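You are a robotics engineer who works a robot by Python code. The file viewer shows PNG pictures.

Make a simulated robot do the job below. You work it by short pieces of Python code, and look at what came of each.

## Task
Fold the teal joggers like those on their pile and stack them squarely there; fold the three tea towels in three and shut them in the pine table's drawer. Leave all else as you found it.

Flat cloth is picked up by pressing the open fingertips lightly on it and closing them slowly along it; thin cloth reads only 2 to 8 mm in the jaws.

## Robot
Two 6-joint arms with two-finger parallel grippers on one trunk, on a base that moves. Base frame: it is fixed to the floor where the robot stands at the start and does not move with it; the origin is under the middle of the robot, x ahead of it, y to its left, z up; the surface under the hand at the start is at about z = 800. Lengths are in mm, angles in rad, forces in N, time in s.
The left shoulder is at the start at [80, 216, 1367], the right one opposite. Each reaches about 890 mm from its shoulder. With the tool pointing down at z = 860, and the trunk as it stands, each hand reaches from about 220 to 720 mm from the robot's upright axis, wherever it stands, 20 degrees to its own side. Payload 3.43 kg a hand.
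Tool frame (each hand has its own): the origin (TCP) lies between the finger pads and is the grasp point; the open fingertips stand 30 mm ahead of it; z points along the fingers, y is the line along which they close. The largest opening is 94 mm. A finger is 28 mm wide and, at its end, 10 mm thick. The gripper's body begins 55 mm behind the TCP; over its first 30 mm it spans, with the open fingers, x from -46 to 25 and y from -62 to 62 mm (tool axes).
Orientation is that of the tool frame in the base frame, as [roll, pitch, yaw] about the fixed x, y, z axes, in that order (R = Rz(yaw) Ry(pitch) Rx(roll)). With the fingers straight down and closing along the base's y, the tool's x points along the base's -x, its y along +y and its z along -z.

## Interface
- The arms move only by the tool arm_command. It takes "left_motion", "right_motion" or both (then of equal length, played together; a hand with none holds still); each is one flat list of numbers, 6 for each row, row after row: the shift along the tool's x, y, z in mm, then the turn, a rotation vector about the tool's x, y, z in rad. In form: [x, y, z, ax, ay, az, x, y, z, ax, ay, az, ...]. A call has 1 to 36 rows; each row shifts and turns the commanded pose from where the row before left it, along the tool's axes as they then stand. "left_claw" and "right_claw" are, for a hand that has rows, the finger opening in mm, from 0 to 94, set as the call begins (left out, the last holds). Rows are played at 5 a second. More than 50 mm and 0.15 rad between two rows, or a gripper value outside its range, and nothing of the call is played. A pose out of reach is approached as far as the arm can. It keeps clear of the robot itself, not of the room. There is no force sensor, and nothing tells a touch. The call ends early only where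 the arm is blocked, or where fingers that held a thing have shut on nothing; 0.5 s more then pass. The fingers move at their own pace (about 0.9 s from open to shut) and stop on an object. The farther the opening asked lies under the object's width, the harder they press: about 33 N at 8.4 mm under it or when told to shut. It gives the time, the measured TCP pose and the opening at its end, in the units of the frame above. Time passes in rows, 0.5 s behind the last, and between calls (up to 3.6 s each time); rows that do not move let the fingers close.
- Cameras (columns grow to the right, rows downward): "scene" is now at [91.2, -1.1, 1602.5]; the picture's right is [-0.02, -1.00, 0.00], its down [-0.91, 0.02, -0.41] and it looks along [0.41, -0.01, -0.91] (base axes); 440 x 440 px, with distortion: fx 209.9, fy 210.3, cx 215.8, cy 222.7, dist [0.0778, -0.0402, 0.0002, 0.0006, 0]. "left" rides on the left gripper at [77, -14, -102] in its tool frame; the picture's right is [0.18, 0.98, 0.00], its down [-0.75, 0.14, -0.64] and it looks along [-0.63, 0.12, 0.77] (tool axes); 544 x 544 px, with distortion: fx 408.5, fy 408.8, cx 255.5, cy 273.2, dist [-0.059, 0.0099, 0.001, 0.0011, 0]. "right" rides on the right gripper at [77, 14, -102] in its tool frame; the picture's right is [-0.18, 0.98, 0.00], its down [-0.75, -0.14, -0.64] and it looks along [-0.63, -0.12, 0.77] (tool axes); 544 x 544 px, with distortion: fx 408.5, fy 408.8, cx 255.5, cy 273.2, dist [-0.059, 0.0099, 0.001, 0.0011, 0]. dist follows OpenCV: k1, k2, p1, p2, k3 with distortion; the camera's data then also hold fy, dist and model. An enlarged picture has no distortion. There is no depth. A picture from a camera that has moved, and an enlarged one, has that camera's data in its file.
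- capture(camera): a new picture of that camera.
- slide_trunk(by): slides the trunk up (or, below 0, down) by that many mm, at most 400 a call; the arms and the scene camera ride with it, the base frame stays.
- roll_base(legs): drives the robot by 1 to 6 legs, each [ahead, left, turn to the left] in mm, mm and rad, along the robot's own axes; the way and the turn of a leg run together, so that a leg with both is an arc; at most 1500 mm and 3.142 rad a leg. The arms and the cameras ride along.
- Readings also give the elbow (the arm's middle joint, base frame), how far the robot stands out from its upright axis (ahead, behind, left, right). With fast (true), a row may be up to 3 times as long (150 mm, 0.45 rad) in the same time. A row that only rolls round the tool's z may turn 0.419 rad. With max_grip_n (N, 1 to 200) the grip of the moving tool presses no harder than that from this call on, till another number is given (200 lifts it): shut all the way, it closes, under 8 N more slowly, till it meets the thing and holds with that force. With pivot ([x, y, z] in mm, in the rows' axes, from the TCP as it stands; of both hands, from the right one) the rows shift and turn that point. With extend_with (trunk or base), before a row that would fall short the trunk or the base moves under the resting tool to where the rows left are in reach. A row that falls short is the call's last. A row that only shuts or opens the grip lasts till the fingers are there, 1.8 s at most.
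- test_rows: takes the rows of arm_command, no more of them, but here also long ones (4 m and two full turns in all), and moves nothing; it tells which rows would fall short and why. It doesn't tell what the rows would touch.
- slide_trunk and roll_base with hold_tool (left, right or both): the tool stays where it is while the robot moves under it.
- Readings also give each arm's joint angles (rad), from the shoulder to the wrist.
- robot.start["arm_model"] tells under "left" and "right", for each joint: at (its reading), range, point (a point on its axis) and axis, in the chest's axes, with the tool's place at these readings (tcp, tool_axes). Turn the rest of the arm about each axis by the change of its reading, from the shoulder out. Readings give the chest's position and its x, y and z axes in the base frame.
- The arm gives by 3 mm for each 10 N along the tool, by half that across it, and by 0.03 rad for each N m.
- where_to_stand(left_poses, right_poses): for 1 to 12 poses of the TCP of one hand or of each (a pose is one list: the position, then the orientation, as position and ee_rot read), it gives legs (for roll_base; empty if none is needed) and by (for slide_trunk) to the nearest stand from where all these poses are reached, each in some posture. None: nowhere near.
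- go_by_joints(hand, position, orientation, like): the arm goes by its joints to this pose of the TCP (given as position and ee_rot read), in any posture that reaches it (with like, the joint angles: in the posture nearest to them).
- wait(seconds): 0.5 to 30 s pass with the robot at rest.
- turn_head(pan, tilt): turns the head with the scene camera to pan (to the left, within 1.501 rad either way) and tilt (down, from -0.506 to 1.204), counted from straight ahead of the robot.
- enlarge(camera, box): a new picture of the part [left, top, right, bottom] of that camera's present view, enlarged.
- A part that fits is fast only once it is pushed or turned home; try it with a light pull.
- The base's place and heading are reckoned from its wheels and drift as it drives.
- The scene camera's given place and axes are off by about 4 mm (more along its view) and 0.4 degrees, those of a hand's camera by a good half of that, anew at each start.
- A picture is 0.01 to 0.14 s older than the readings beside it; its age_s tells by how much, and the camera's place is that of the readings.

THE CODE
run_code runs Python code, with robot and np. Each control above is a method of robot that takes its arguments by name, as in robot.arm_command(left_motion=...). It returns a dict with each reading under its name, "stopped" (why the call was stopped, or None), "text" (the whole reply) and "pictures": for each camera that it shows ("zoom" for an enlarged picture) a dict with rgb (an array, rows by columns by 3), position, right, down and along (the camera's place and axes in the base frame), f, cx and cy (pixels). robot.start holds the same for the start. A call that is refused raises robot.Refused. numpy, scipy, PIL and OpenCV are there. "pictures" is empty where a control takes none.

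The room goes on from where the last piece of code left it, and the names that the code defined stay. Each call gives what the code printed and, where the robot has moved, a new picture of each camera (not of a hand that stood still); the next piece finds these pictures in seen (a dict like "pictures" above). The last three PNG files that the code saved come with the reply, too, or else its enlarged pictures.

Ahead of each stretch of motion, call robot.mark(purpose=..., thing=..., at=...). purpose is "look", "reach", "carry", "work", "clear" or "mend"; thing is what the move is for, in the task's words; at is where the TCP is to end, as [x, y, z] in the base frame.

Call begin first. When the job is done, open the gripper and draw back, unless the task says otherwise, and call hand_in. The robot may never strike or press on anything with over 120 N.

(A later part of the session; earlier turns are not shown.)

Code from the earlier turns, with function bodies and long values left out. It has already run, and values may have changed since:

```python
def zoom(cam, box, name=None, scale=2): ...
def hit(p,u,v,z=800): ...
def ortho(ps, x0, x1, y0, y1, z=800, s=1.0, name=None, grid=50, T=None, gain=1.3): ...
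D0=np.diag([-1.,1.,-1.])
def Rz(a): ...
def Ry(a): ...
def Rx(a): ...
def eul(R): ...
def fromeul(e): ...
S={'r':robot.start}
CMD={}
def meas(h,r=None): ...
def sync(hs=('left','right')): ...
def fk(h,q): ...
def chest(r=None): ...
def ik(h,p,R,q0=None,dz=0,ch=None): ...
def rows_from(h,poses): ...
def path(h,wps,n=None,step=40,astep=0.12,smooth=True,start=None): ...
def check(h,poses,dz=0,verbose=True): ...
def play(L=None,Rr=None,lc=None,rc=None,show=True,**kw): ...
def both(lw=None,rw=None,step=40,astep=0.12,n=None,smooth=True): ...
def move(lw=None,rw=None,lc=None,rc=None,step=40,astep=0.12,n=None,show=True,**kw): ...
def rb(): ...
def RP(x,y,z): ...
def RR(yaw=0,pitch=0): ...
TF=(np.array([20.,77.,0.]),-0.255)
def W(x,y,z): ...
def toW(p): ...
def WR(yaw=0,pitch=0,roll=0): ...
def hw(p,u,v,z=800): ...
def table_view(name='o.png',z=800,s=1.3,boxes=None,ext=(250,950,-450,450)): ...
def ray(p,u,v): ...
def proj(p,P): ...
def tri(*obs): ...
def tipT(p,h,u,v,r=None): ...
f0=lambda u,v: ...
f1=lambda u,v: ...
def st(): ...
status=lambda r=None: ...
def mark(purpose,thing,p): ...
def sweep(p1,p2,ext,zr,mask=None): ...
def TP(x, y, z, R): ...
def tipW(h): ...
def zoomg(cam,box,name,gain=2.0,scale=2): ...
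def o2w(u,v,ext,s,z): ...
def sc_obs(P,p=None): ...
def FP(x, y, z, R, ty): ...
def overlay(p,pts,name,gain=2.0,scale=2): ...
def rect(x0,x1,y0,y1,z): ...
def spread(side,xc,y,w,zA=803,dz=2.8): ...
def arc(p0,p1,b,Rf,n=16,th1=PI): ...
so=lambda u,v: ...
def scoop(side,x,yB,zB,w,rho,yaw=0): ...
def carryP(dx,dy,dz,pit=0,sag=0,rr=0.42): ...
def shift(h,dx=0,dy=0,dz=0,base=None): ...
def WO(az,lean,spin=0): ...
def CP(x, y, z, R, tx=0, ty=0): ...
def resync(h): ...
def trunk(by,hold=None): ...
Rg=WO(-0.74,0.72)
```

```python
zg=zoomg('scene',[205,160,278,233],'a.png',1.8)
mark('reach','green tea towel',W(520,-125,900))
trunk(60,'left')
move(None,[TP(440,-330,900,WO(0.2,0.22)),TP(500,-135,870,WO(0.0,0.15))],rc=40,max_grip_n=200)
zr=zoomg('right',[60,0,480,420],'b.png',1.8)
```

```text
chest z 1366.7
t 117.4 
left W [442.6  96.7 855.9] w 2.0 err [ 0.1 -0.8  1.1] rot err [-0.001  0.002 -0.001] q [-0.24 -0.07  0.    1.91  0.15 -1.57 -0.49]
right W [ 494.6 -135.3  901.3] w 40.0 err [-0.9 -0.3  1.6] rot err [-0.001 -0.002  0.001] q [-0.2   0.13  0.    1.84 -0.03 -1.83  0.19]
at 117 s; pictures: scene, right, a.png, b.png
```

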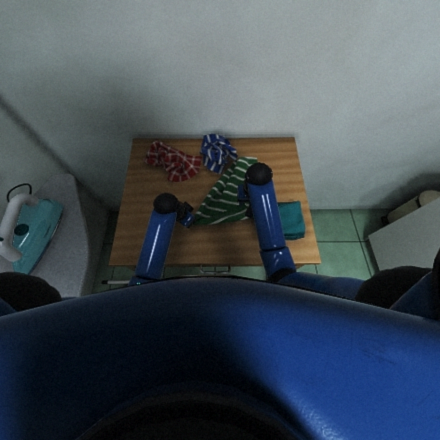

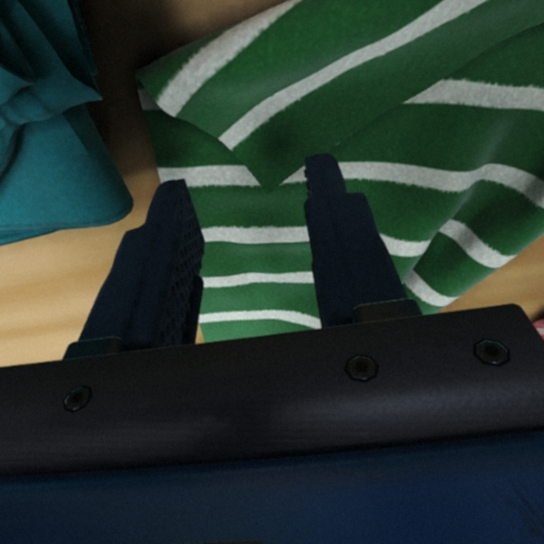

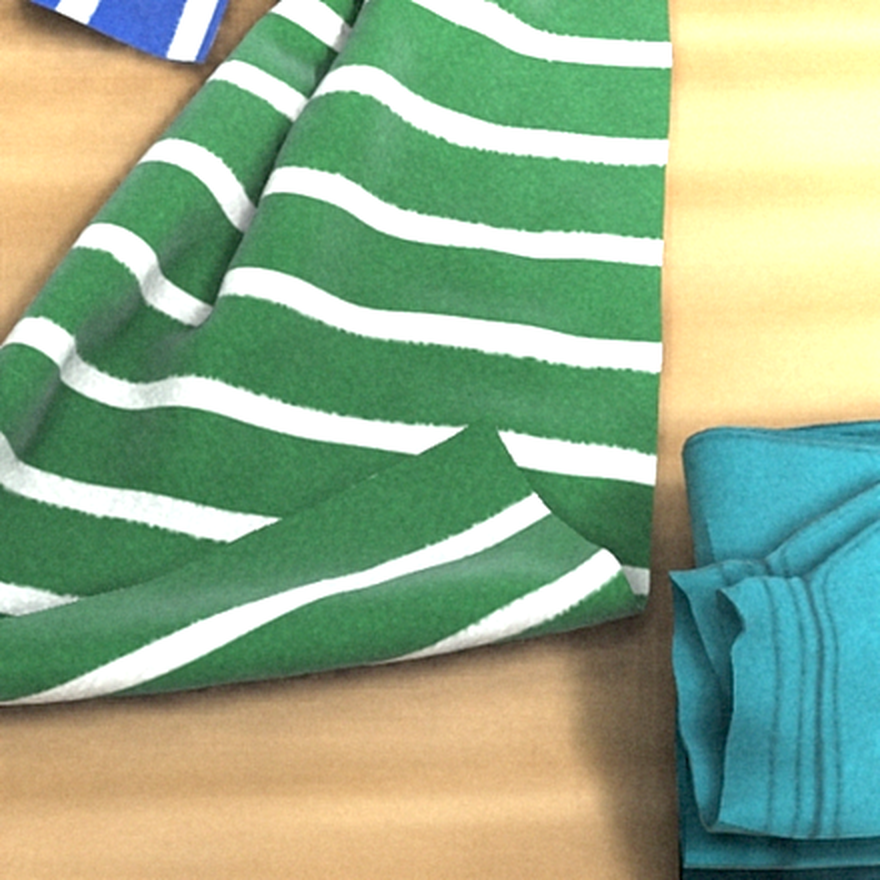

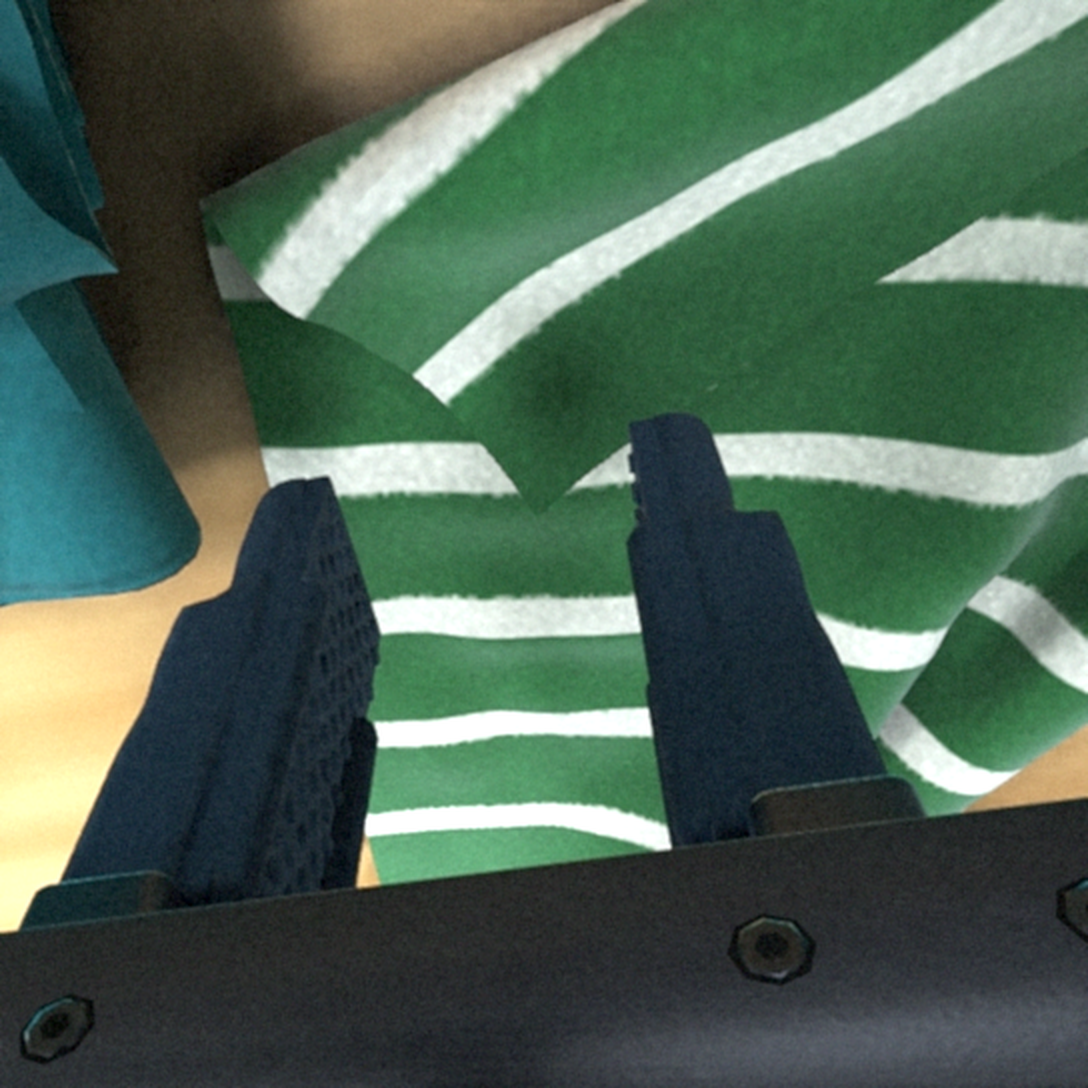

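```python
for nm,a,b in (('C1',(541,513),(490,420)),('s1 far',(447,405),(535,492)),('s1 near',(414,377),(552,513)),('s2 far',(307,320),(608,547)),('s2 near',(257,280),(622,568)),('body s3 edge',(262,450),(656,484)),('fold end',(202,203),(648,607)),('short edge x s2',(878,281),(278,521))):
    print(nm,tri((zr,a[0]/2,a[1]/2),(zg,b[0]/2,b[1]/2)),hw(zr,a[0]/2,a[1]/2,802),hw(zg,b[0]/2,b[1]/2,802))
```

```text
C1 (array([ 550.5, -132.5,  794.3]), [3.3, 3.3]) [ 547.4 -134.6  802. ] [ 543.3 -128.5  802. ]
s1 far (array([ 597.8, -169.2,  661.8]), [2.1, 2.1]) [ 516.  -149.6  802. ] [ 515.2 -141.5  802. ]
s1 near (array([ 731.3, -224.6,  403.4]), [0.1, 0.1]) [ 508.4 -154.7  802. ] [ 507.1 -146.6  802. ]
s2 far (array([ 454.5, -149.5,  878.3]), [2.6, 2.6]) [ 492.6 -172.1  802. ] [ 494.1 -164.1  802. ]
s2 near (array([ 451.2, -154.9,  872. ]), [3.1, 3.1]) [ 483.2 -178.8  802. ] [ 486.2 -168.   802. ]
body s3 edge (array([ 476.5, -165.2,  872.2]), [0.7, 0.7]) [ 518.8 -191.1  802. ] [ 517.8 -182.2  802. ]
fold end (array([ 453.2, -168.2,  841.1]), [2.5, 2.5]) [ 468.1 -183.3  802. ] [ 471.7 -175.2  802. ]
short edge x s2 (array([516.1, -56.8, 782.9]), [0.2, 0.2]) [506.  -62.8 802. ] [505.2 -55.4 802. ]
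at 117 s; pictures: none, as the robot has not moved
```

```python
Rc=Rz(TF[1]+0.47)@Rx(0.018)@D0
mark('reach','green tea towel',W(523,-136,832))
move(None,[TP(521,-136,825,Rc),TP(523,-136,801.4,Rc)],rc=28,step=14)
zr=zoomg('right',[110,40,410,340],'a.png',1.8)
mark('work','green tea towel',W(523,-136,832))
play(None,[CMD['right']]*2,rc=12,max_grip_n=10)
zr=zoomg('right',[110,40,410,340],'b.png',1.8)
```

```text
t 119.1 
left W [442.5  96.4 856.1] w 2.0 err [-0.1 -1.   1.3] rot err [0. 0. 0.] q [-0.24 -0.07  0.    1.91  0.15 -1.57 -0.49]
right W [ 522.4 -137.2  832.8] w 28.1 err [-0.9 -0.7  1.4] rot err [ 0.    -0.003  0.005] q [-0.16  0.26  0.    1.46  0.02 -1.73 -0.3 ]
t 120.8 
left W [442.5  96.4 856.1] w 2.0 err [-0.1 -1.   1.3] rot err [0. 0. 0.] q [-0.24 -0.07  0.    1.91  0.15 -1.57 -0.49]
right W [ 523.  -137.2  832.7] w 11.2 err [-0.2 -0.7  1.3] rot err [ 0.002 -0.003  0.005] q [-0.16  0.26  0.    1.46  0.02 -1.72 -0.3 ]
at 121 s; pictures: scene, right, a.png, b.png
```

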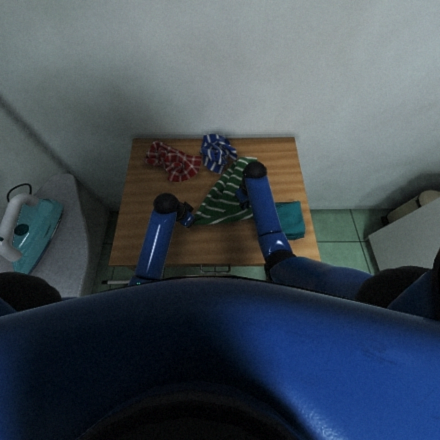

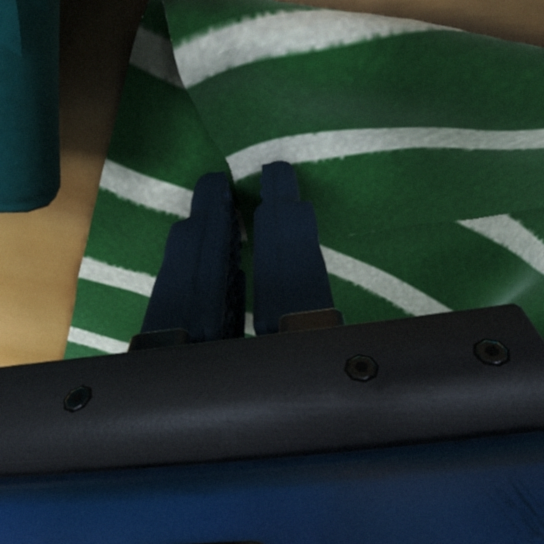

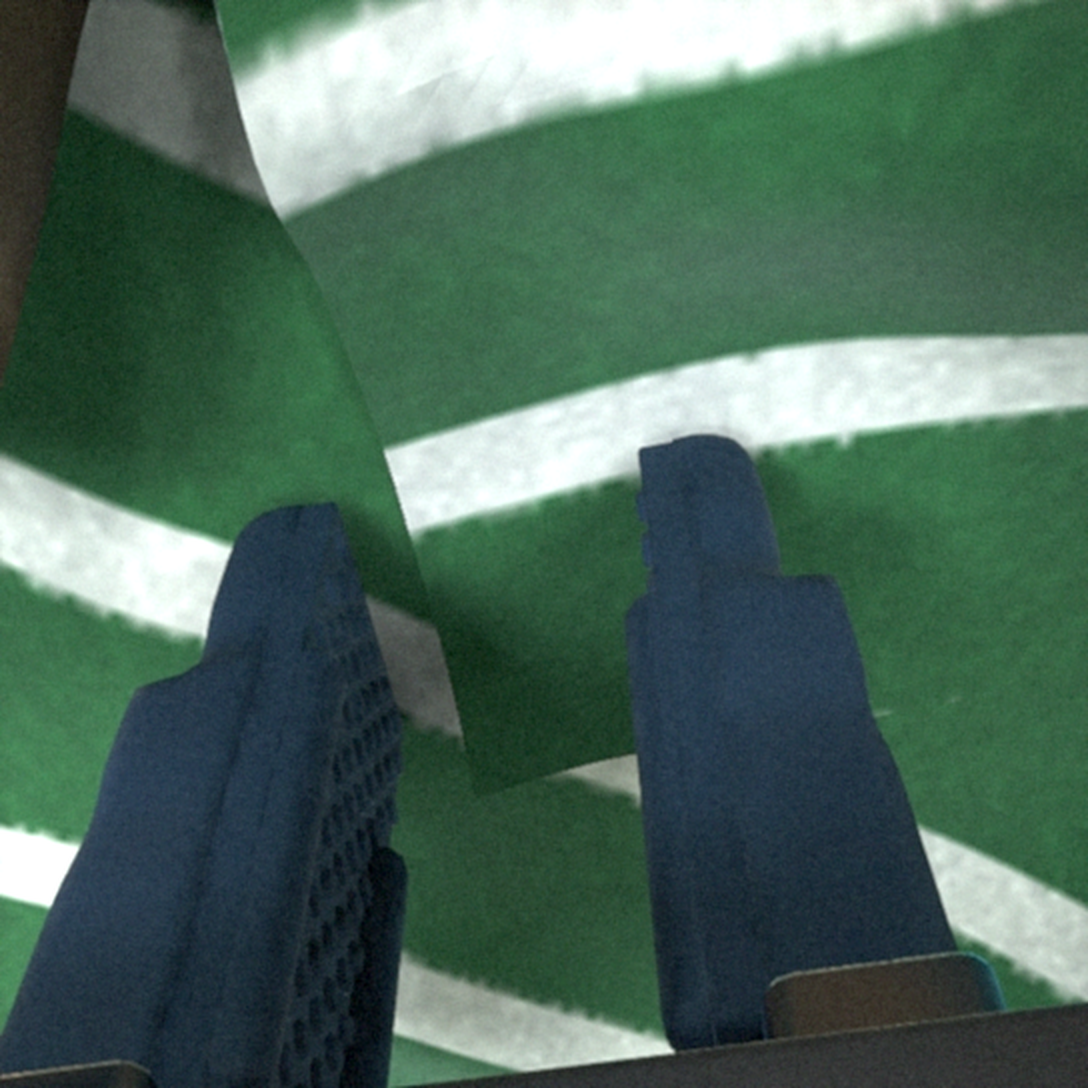

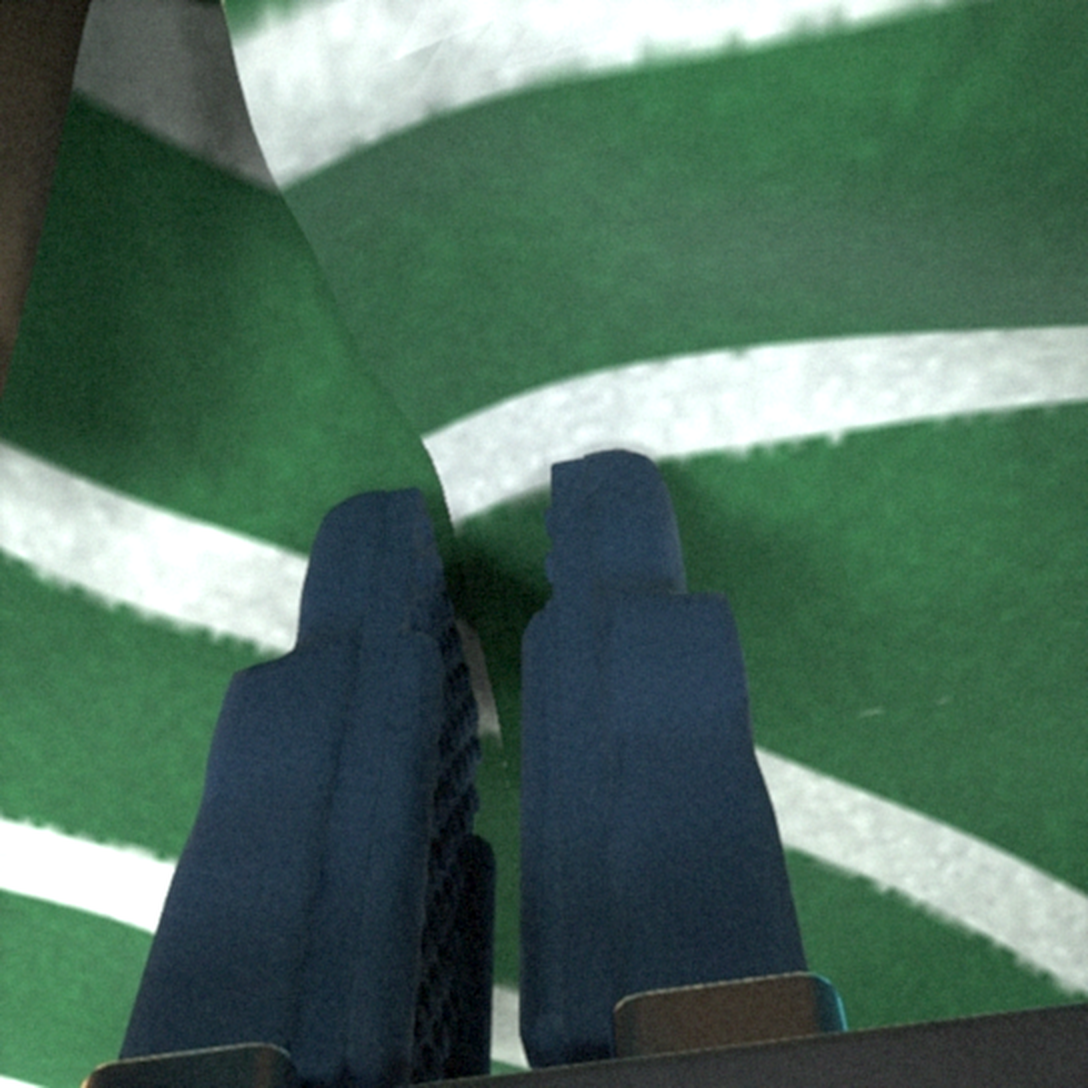

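```python
Rc=Rz(TF[1]+0.47)@Rx(-0.012)@D0
play(None,[TP(522,-134,803,Rc),TP(522,-134,803,Rc),TP(522,-134,800.6,Rc)],rc=28,max_grip_n=200)
play(None,[CMD['right']]*2,rc=0,max_grip_n=10)
zr=zoomg('right',[110,40,410,340],'b.png',1.8)
```

```text
t 121.7 
left W [442.4  96.4 856.3] w 2.0 err [-0.2 -1.1  1.5] rot err [0. 0. 0.] q [-0.24 -0.07  0.    1.91  0.15 -1.57 -0.49]
right W [ 521.6 -134.5  832.9] w 28.3 err [-0.2 -0.8  2.3] rot err [-0.001 -0.003  0.005] q [-0.18  0.26  0.    1.47 -0.01 -1.72 -0.29]
t 124.5 
left W [442.2  96.5 856.3] w 2.0 err [-0.4 -1.   1.5] rot err [-0.002 -0.001  0.   ] q [-0.24 -0.07  0.    1.91  0.15 -1.57 -0.49]
right W [ 521.3 -133.8  832.8] w 2.5 err [-0.5 -0.1  2.2] rot err [ 0.    -0.005 -0.   ] q [-0.18  0.26  0.    1.47 -0.01 -1.72 -0.28]
at 125 s; pictures: scene, right, b.png
```

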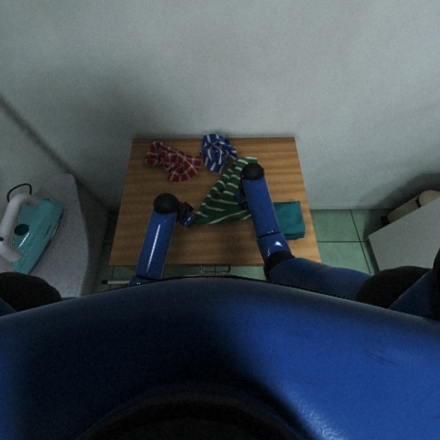

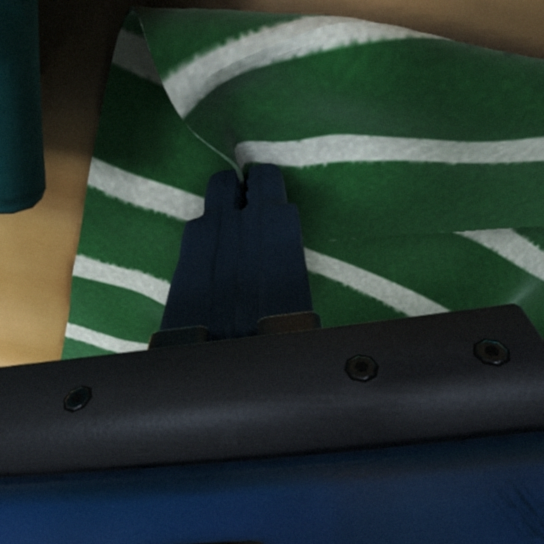

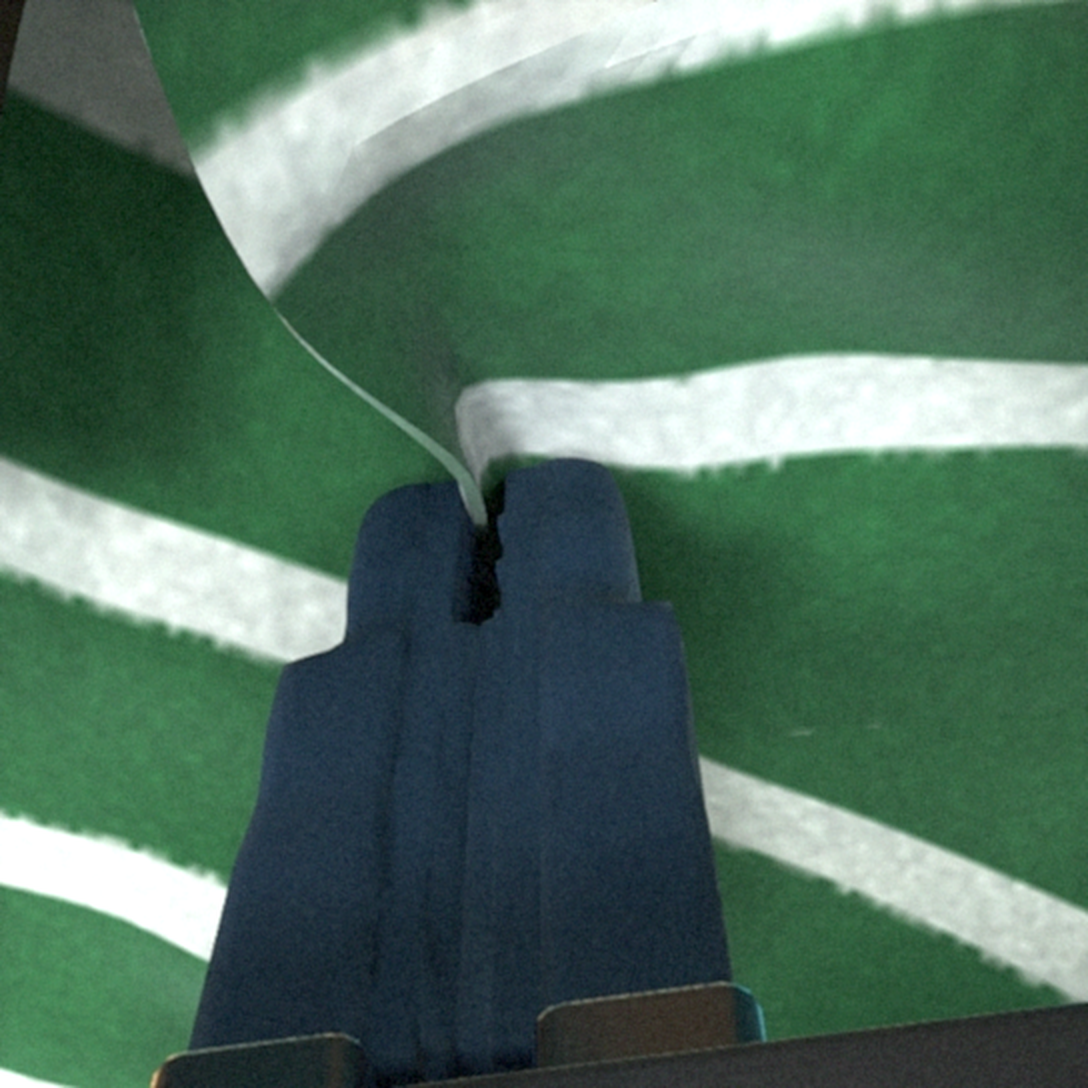

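```python
print(tipW('left'),tipW('right'),np.linalg.norm(tipW('left')-tipW('right')))
for zt in (1000,1150,1290):
  for x in (480,560,640,700):
    res=[]
    for h,y in (('left',105),('right',-130)):
        for pit in np.arange(0,1.6,0.1):
            q,e,pts=ik(h,*TP(x,y,zt,WO(0,pit)),dz=142)
            if e<0.5 and q[5]>-1.97: res.append((round(pit,1),q[[1,3,5]].round(2).tolist())); break
    print(zt,x,res)
```

```text
[448.9  90.2 827.7] [ 521.6 -134.1  802.8] 237.09869253119052
1000 480 [(np.float64(0.0), [0.19, 1.73, -1.92]), (np.float64(0.0), [0.17, 1.76, -1.93])]
1000 560 [(np.float64(0.0), [0.41, 1.42, -1.82]), (np.float64(0.0), [0.39, 1.45, -1.84])]
1000 640 [(np.float64(0.0), [0.67, 0.98, -1.65]), (np.float64(0.0), [0.64, 1.02, -1.67])]
1000 700 [(np.float64(0.1), [0.84, 0.65, -1.39]), (np.float64(0.0), [1.01, 0.31, -1.32])]
1150 480 [(np.float64(0.5), [0.08, 2.31, -1.91]), (np.float64(0.5), [0.05, 2.34, -1.91])]
1150 560 [(np.float64(0.4), [0.32, 2.0, -1.93]), (np.float64(0.4), [0.3, 2.03, -1.94])]
1150 640 [(np.float64(0.2), [0.62, 1.53, -1.96]), (np.float64(0.3), [0.54, 1.65, -1.9])]
1150 700 [(np.float64(0.0), [0.95, 0.91, -1.86]), (np.float64(0.0), [0.93, 0.96, -1.89])]
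1290 480 [(np.float64(1.4), [-0.27, 2.56, -1.03]), (np.float64(1.5), [-0.37, 2.54, -0.81])]
1290 560 [(np.float64(0.8), [0.36, 2.34, -1.92]), (np.float64(0.8), [0.34, 2.37, -1.92])]
1290 640 [(np.float64(0.7), [0.56, 2.02, -1.89]), (np.float64(0.7), [0.55, 2.04, -1.9])]
1290 700 [(np.float64(0.5), [0.79, 1.63, -1.93]), (np.float64(0.5), [0.78, 1.66, -1.94])]
at 125 s; pictures: none, as the robot has not moved
```

```python
mark('carry','green tea towel',W(600,-120,1310))
move([TP(455,100,850,WO(-0.5,0.2))],[TP(505,-128,850,WO(0.3,0.05))],lc=0,rc=0,max_grip_n=25,step=20,show=False)
trunk(142)
move([TP(520,112,1100,WO(0,0.35,0.2)),TP(610,112,1290,WO(0,0.8,0.8))],[TP(520,-122,1100,WO(0,0.35)),TP(610,-122,1290,WO(0,0.8))],step=35)
z1=zoomg('scene',[120,40,320,240],'a.png',1.6)
```

```text
chest z 1507.8
t 131.7 
left W [ 586.6  110.8 1313.3] w 2.0 err [-1.8 -1.2  2.4] rot err [-0.003 -0.005 -0.004] q [-0.29  0.44  0.    2.19 -0.21 -1.84  0.94]
right W [ 588.9 -123.9 1311.9] w 2.0 err [ 0.4 -1.9  1. ] rot err [-0.001  0.005 -0.001] q [-0.25  0.44  0.    2.2  -0.19 -1.85  0.12]
at 133 s; pictures: scene, right, left, a.png
```

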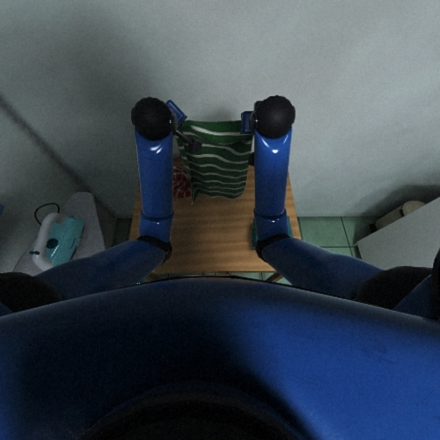

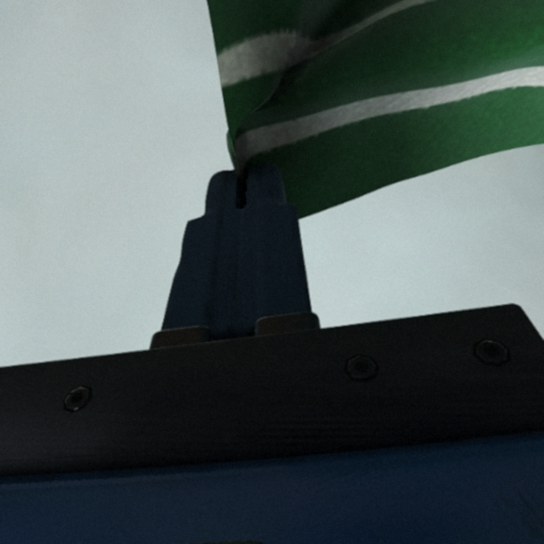

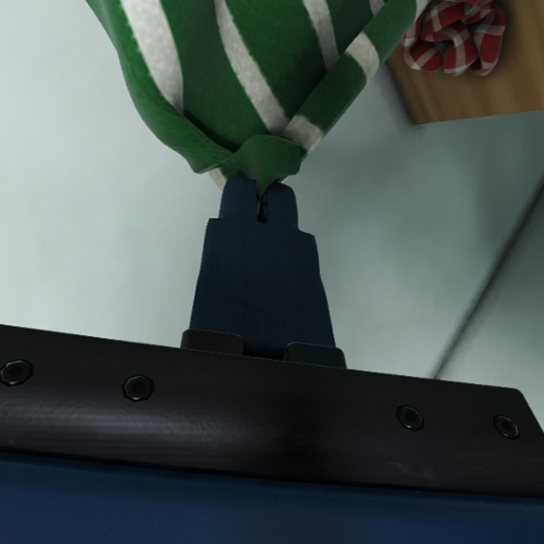

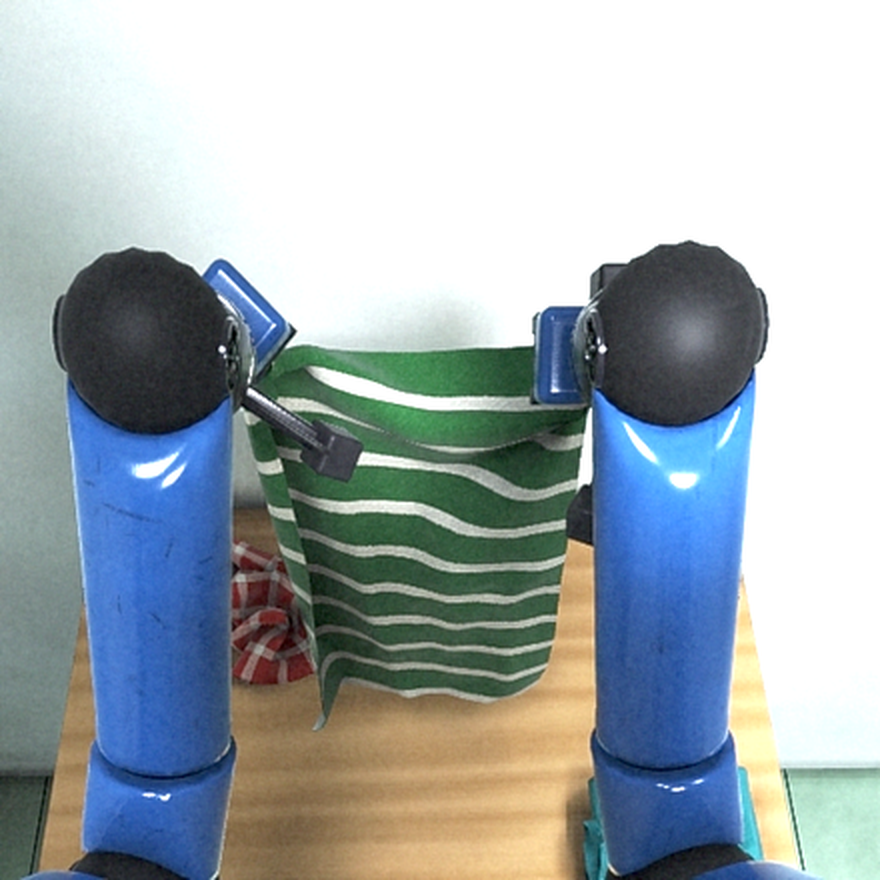

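```python
def hx(p,u,v,x):
    d=ray(p,u,v)@Rz(TF[1]); o=toW(p['position']); return (o+d*(x-o[0])/d[0]).round(1)
z2=zoomg('scene',[165,105,270,210],'a.png',1.6)
zl=zoomg('left',[60,0,460,400],'b.png',2.2)
for u,v in ((410,349),(420,697),(490,701),(540,680),(316,728),(325,660),(585,420),(545,560)): print((u,v),hx(z1,u/2,v/2,612))
```

```text
(410, 349) [6.1200e+02 4.0000e-01 1.2988e+03]
(420, 697) [612.   -5.1 842.1]
(490, 701) [612.  -83.2 831.7]
(540, 680) [ 612.  -134.   875.8]
(316, 728) [612.  116.9 772.4]
(325, 660) [612.   92.4 919.8]
(585, 420) [ 612.  -125.  1236.7]
(545, 560) [ 612.  -115.1 1078.3]
at 135 s; pictures: a.png, b.png
```

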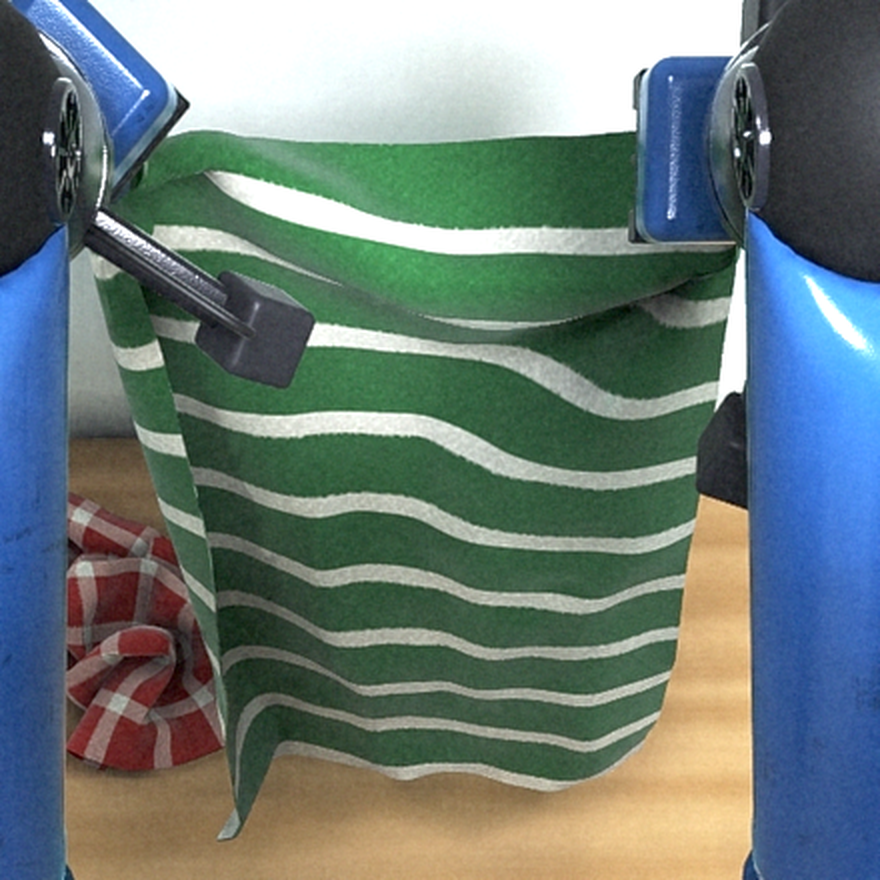

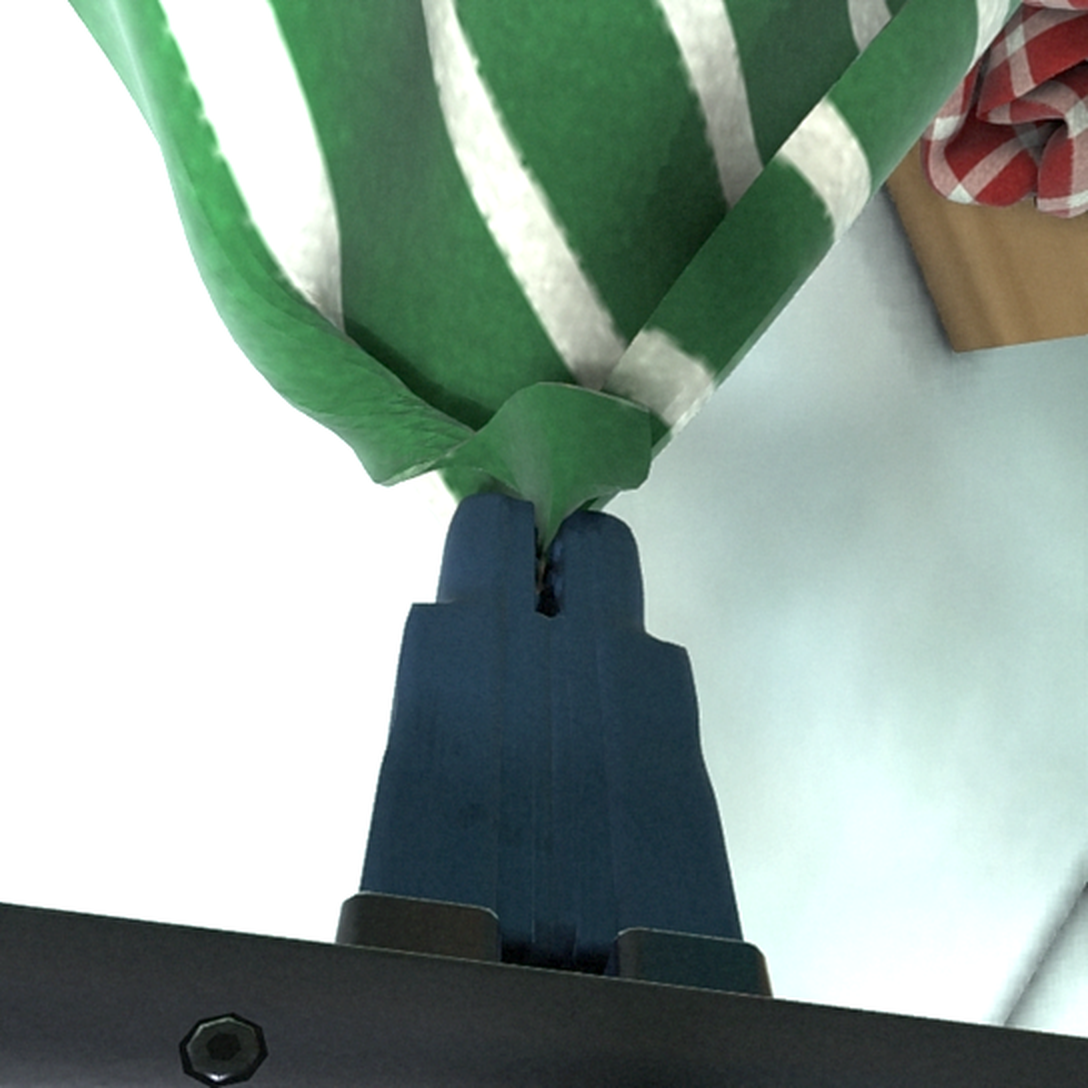

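```python
mark('work','green tea towel',W(590,120,1312))
move([TP(610,122,1290,WO(0,0.8,2.2))],[TP(610,-125,1290,WO(0,0.8))],astep=0.14)
z2=zoomg('scene',[165,105,270,210],'a.png',1.6)
zl=zoomg('left',[0,0,544,544],'b.png',2.2)
```

```text
t 137.9 
left W [ 587.2  120.1 1313. ] w 2.2 err [-1.3 -1.9  2.1] rot err [-0.004 -0.003 -0.003] q [-0.26  0.44  0.    2.2  -0.19 -1.84  2.33]
right W [ 589.  -126.7 1312.2] w 2.0 err [ 0.5 -1.7  1.3] rot err [-0.001  0.005 -0.001] q [-0.24  0.44  0.    2.2  -0.18 -1.85  0.12]
at 139 s; pictures: scene, left, a.png, b.png
```

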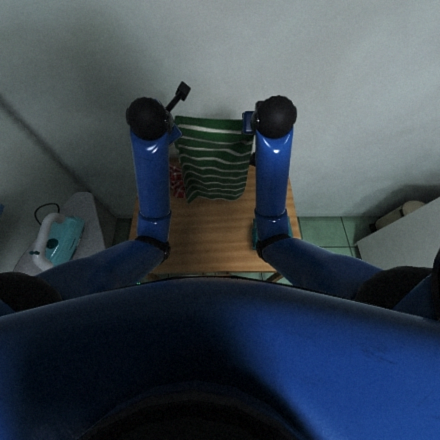

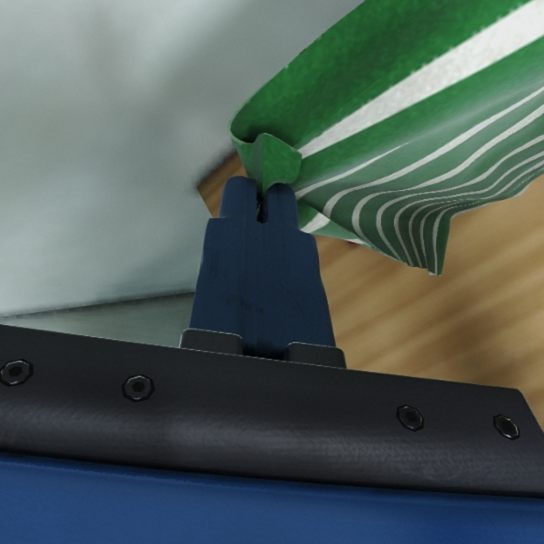

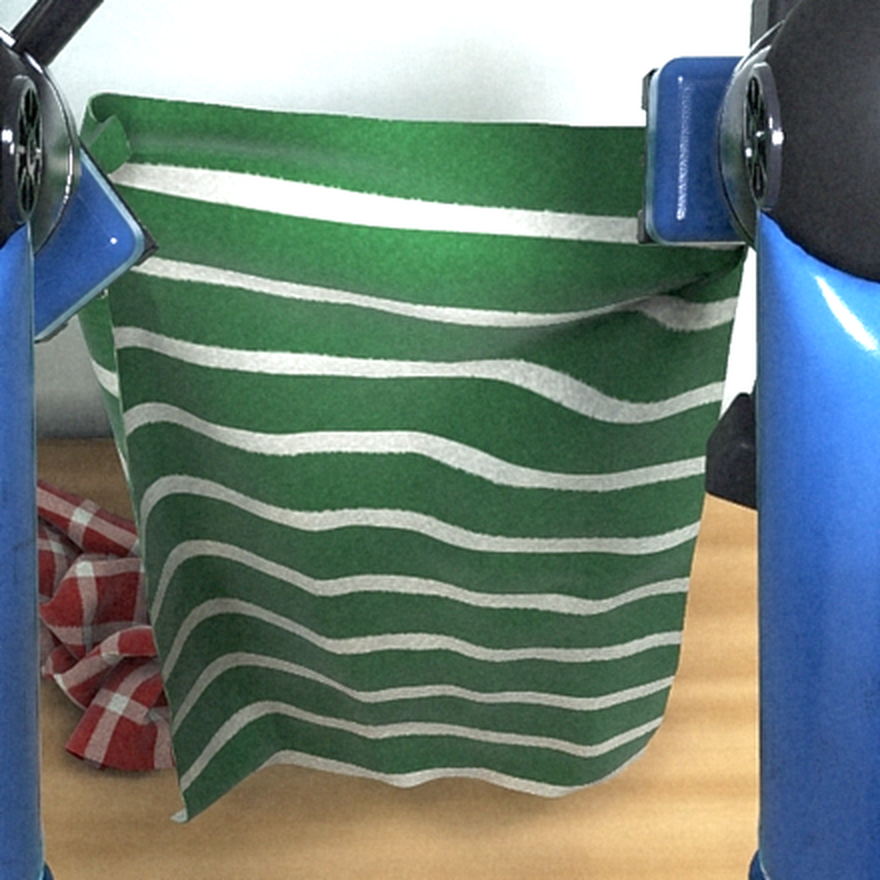

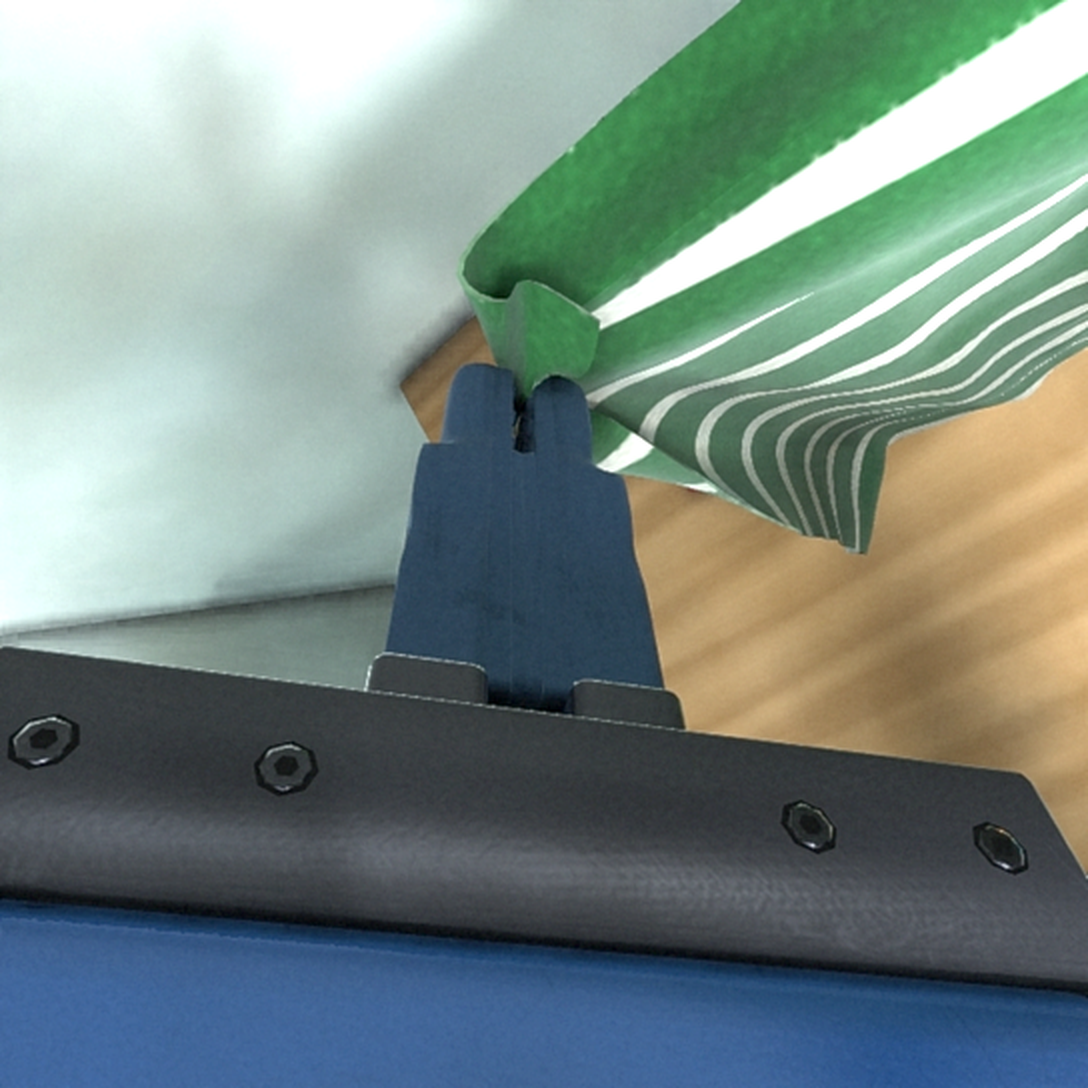

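```python
def pair(x,z,pit,yl=122,yr=-125,sl=2.25,sr=0): return TP(x,yl,z,WO(0,pit,sl)),TP(x,yr,z,WO(0,pit,sr))
wp=[pair(650,1285,0.75),pair(635,1250,0.7),pair(560,1190,0.62),pair(430,1075,0.45),pair(300,955,0.28)]
L,Q=both([w[0] for w in wp],[w[1] for w in wp],step=26)
print(len(L),check('left',L),check('right',Q))
if max(check('left',L)[0],check('right',Q)[0])<3:
    mark('work','green tea towel',Q[-1][0])
    play(L,Q)
    zs,raw=table_view(ext=(270,750,-250,250),s=2,z=802,boxes=[[140,130,290,280]])
```

```text
24 (np.float64(1.46199264379857e-12), array([-0.54185508, -0.48723462,  0.        ,  2.20685408, -0.14250971,
       -1.47815074,  2.78254722])) (np.float64(1.3310252064454758e-12), array([-0.52666837, -0.4970339 ,  0.        ,  2.21221599, -0.14133198,
       -1.4733932 ,  0.52854829]))
t 144.7 
left W [291.1 121.6 984.4] w 2.2 err [-0.6 -0.4  0.6] rot err [ 0.001 -0.006 -0.004] q [-0.55 -0.49  0.    2.21 -0.15 -1.48  2.79]
right W [ 290.8 -125.4  985.6] w 2.0 err [-0.9 -0.4  1.8] rot err [ 0.006  0.003 -0.002] q [-0.52 -0.5   0.    2.22 -0.13 -1.48  0.52]
at 145 s; pictures: scene, right, left, o.png
```

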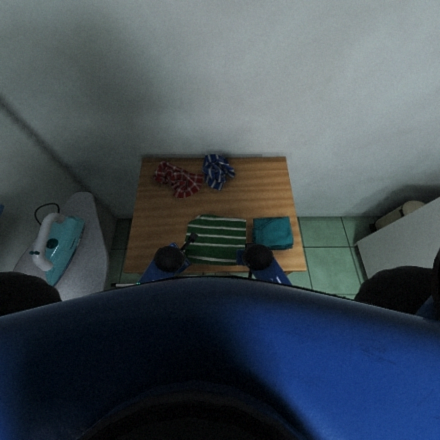

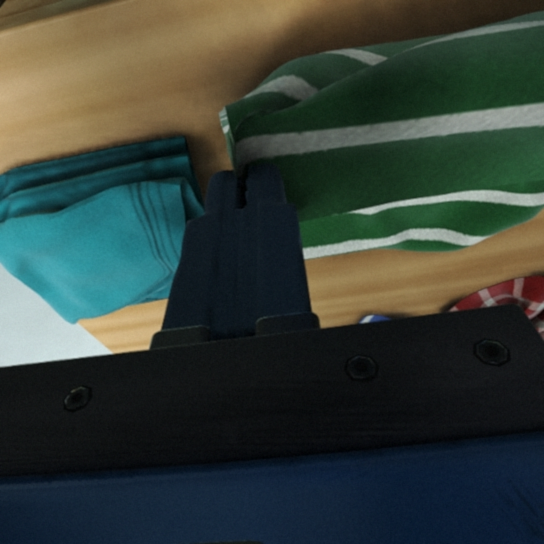

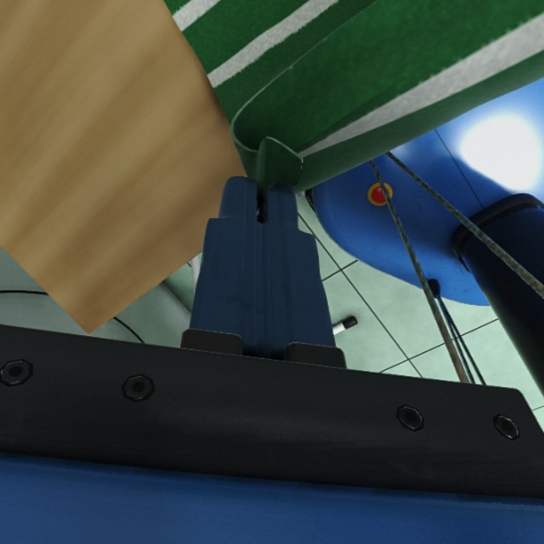

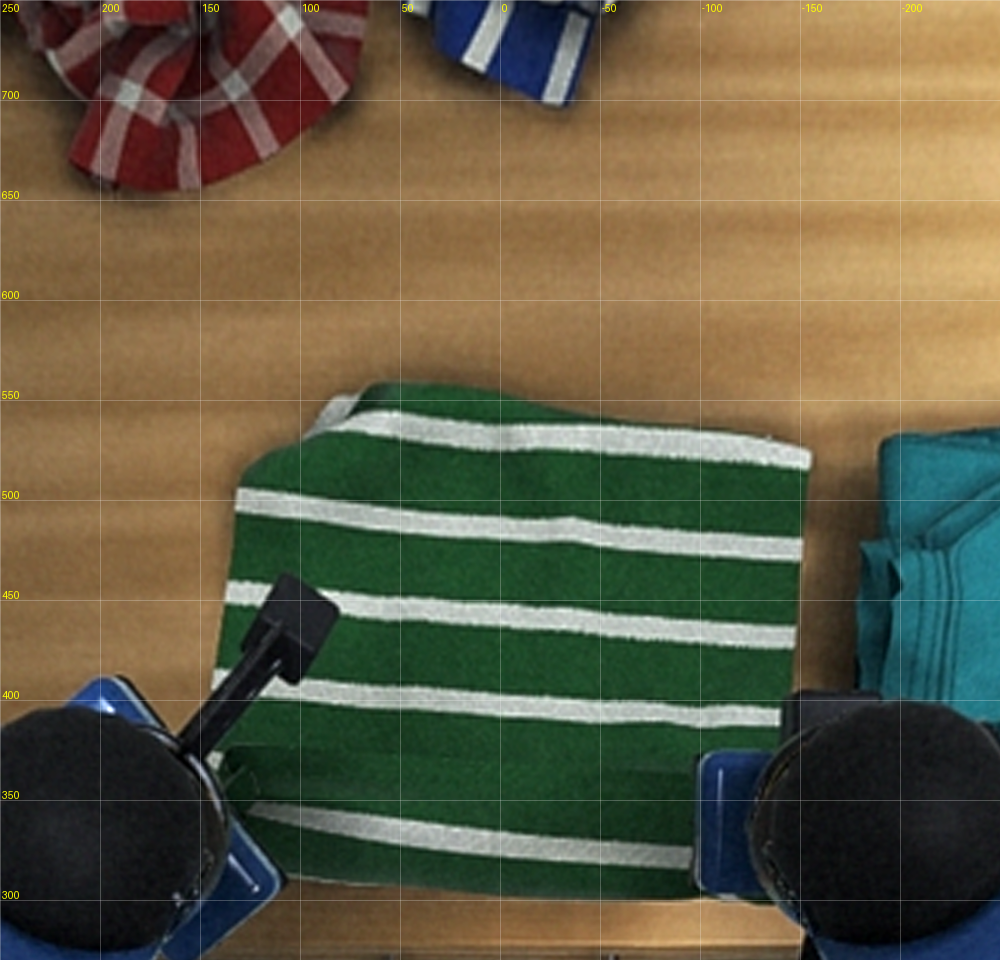

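```python
lcol=seen['left']
zl=zoomg('left',[284,90,544,400],'b.png',2.0)
z2=zoomg('scene',[175,195,260,280],'a.png',1.8)
print('cam',toW(lcol['position']))
for nm,(u,v) in dict(estop=(380,194),colfoot=(455,245),colfoot2=(490,205),coledge=(544,400),basefront=(315,200),baseside=(350,255),rodA0=(375,162),rodA1=(470,382),rodB0=(390,155),rodB1=(544,297),tip=(432,283),tip2=(352,320)).items():
    print(nm,[hw(lcol,u,v,z).round().tolist() for z in (0,250,500,720,900)])
```

```text
cam [ 318.77961012   70.28342743 1097.9       ]
estop [[-3.0, 168.0, 0.0], [70.0, 146.0, 250.0], [143.0, 123.0, 500.0], [208.0, 104.0, 720.0], [261.0, 88.0, 900.0]]
colfoot [[-242.0, 82.0, 0.0], [-114.0, 79.0, 250.0], [14.0, 76.0, 500.0], [126.0, 74.0, 720.0], [218.0, 72.0, 900.0]]
colfoot2 [[-190.0, -42.0, 0.0], [-74.0, -16.0, 250.0], [42.0, 9.0, 500.0], [144.0, 32.0, 720.0], [227.0, 50.0, 900.0]]
coledge [[-881.0, 105.0, 0.0], [-608.0, 97.0, 250.0], [-334.0, 89.0, 500.0], [-94.0, 82.0, 720.0], [103.0, 77.0, 900.0]]
basefront [[84.0, 317.0, 0.0], [138.0, 261.0, 250.0], [191.0, 204.0, 500.0], [238.0, 155.0, 720.0], [276.0, 115.0, 900.0]]
baseside [[-107.0, 331.0, 0.0], [-10.0, 272.0, 250.0], [87.0, 212.0, 500.0], [172.0, 160.0, 720.0], [242.0, 117.0, 900.0]]
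rodA0 [[76.0, 133.0, 0.0], [131.0, 118.0, 250.0], [187.0, 104.0, 500.0], [235.0, 92.0, 720.0], [275.0, 82.0, 900.0]]
rodA1 [[-697.0, 264.0, 0.0], [-466.0, 220.0, 250.0], [-234.0, 176.0, 500.0], [-31.0, 137.0, 720.0], [136.0, 105.0, 900.0]]
rodB0 [[69.0, 93.0, 0.0], [126.0, 88.0, 250.0], [183.0, 83.0, 500.0], [233.0, 78.0, 720.0], [274.0, 74.0, 900.0]]
rodB1 [[-519.0, -42.0, 0.0], [-328.0, -16.0, 250.0], [-138.0, 9.0, 500.0], [30.0, 32.0, 720.0], [168.0, 50.0, 900.0]]
tip [[-312.0, 189.0, 0.0], [-168.0, 162.0, 250.0], [-25.0, 135.0, 500.0], [102.0, 111.0, 720.0], [205.0, 92.0, 900.0]]
tip2 [[-296.0, 449.0, 0.0], [-156.0, 363.0, 250.0], [-16.0, 276.0, 500.0], [107.0, 201.0, 720.0], [208.0, 138.0, 900.0]]
at 145 s; pictures: b.png, a.png
```

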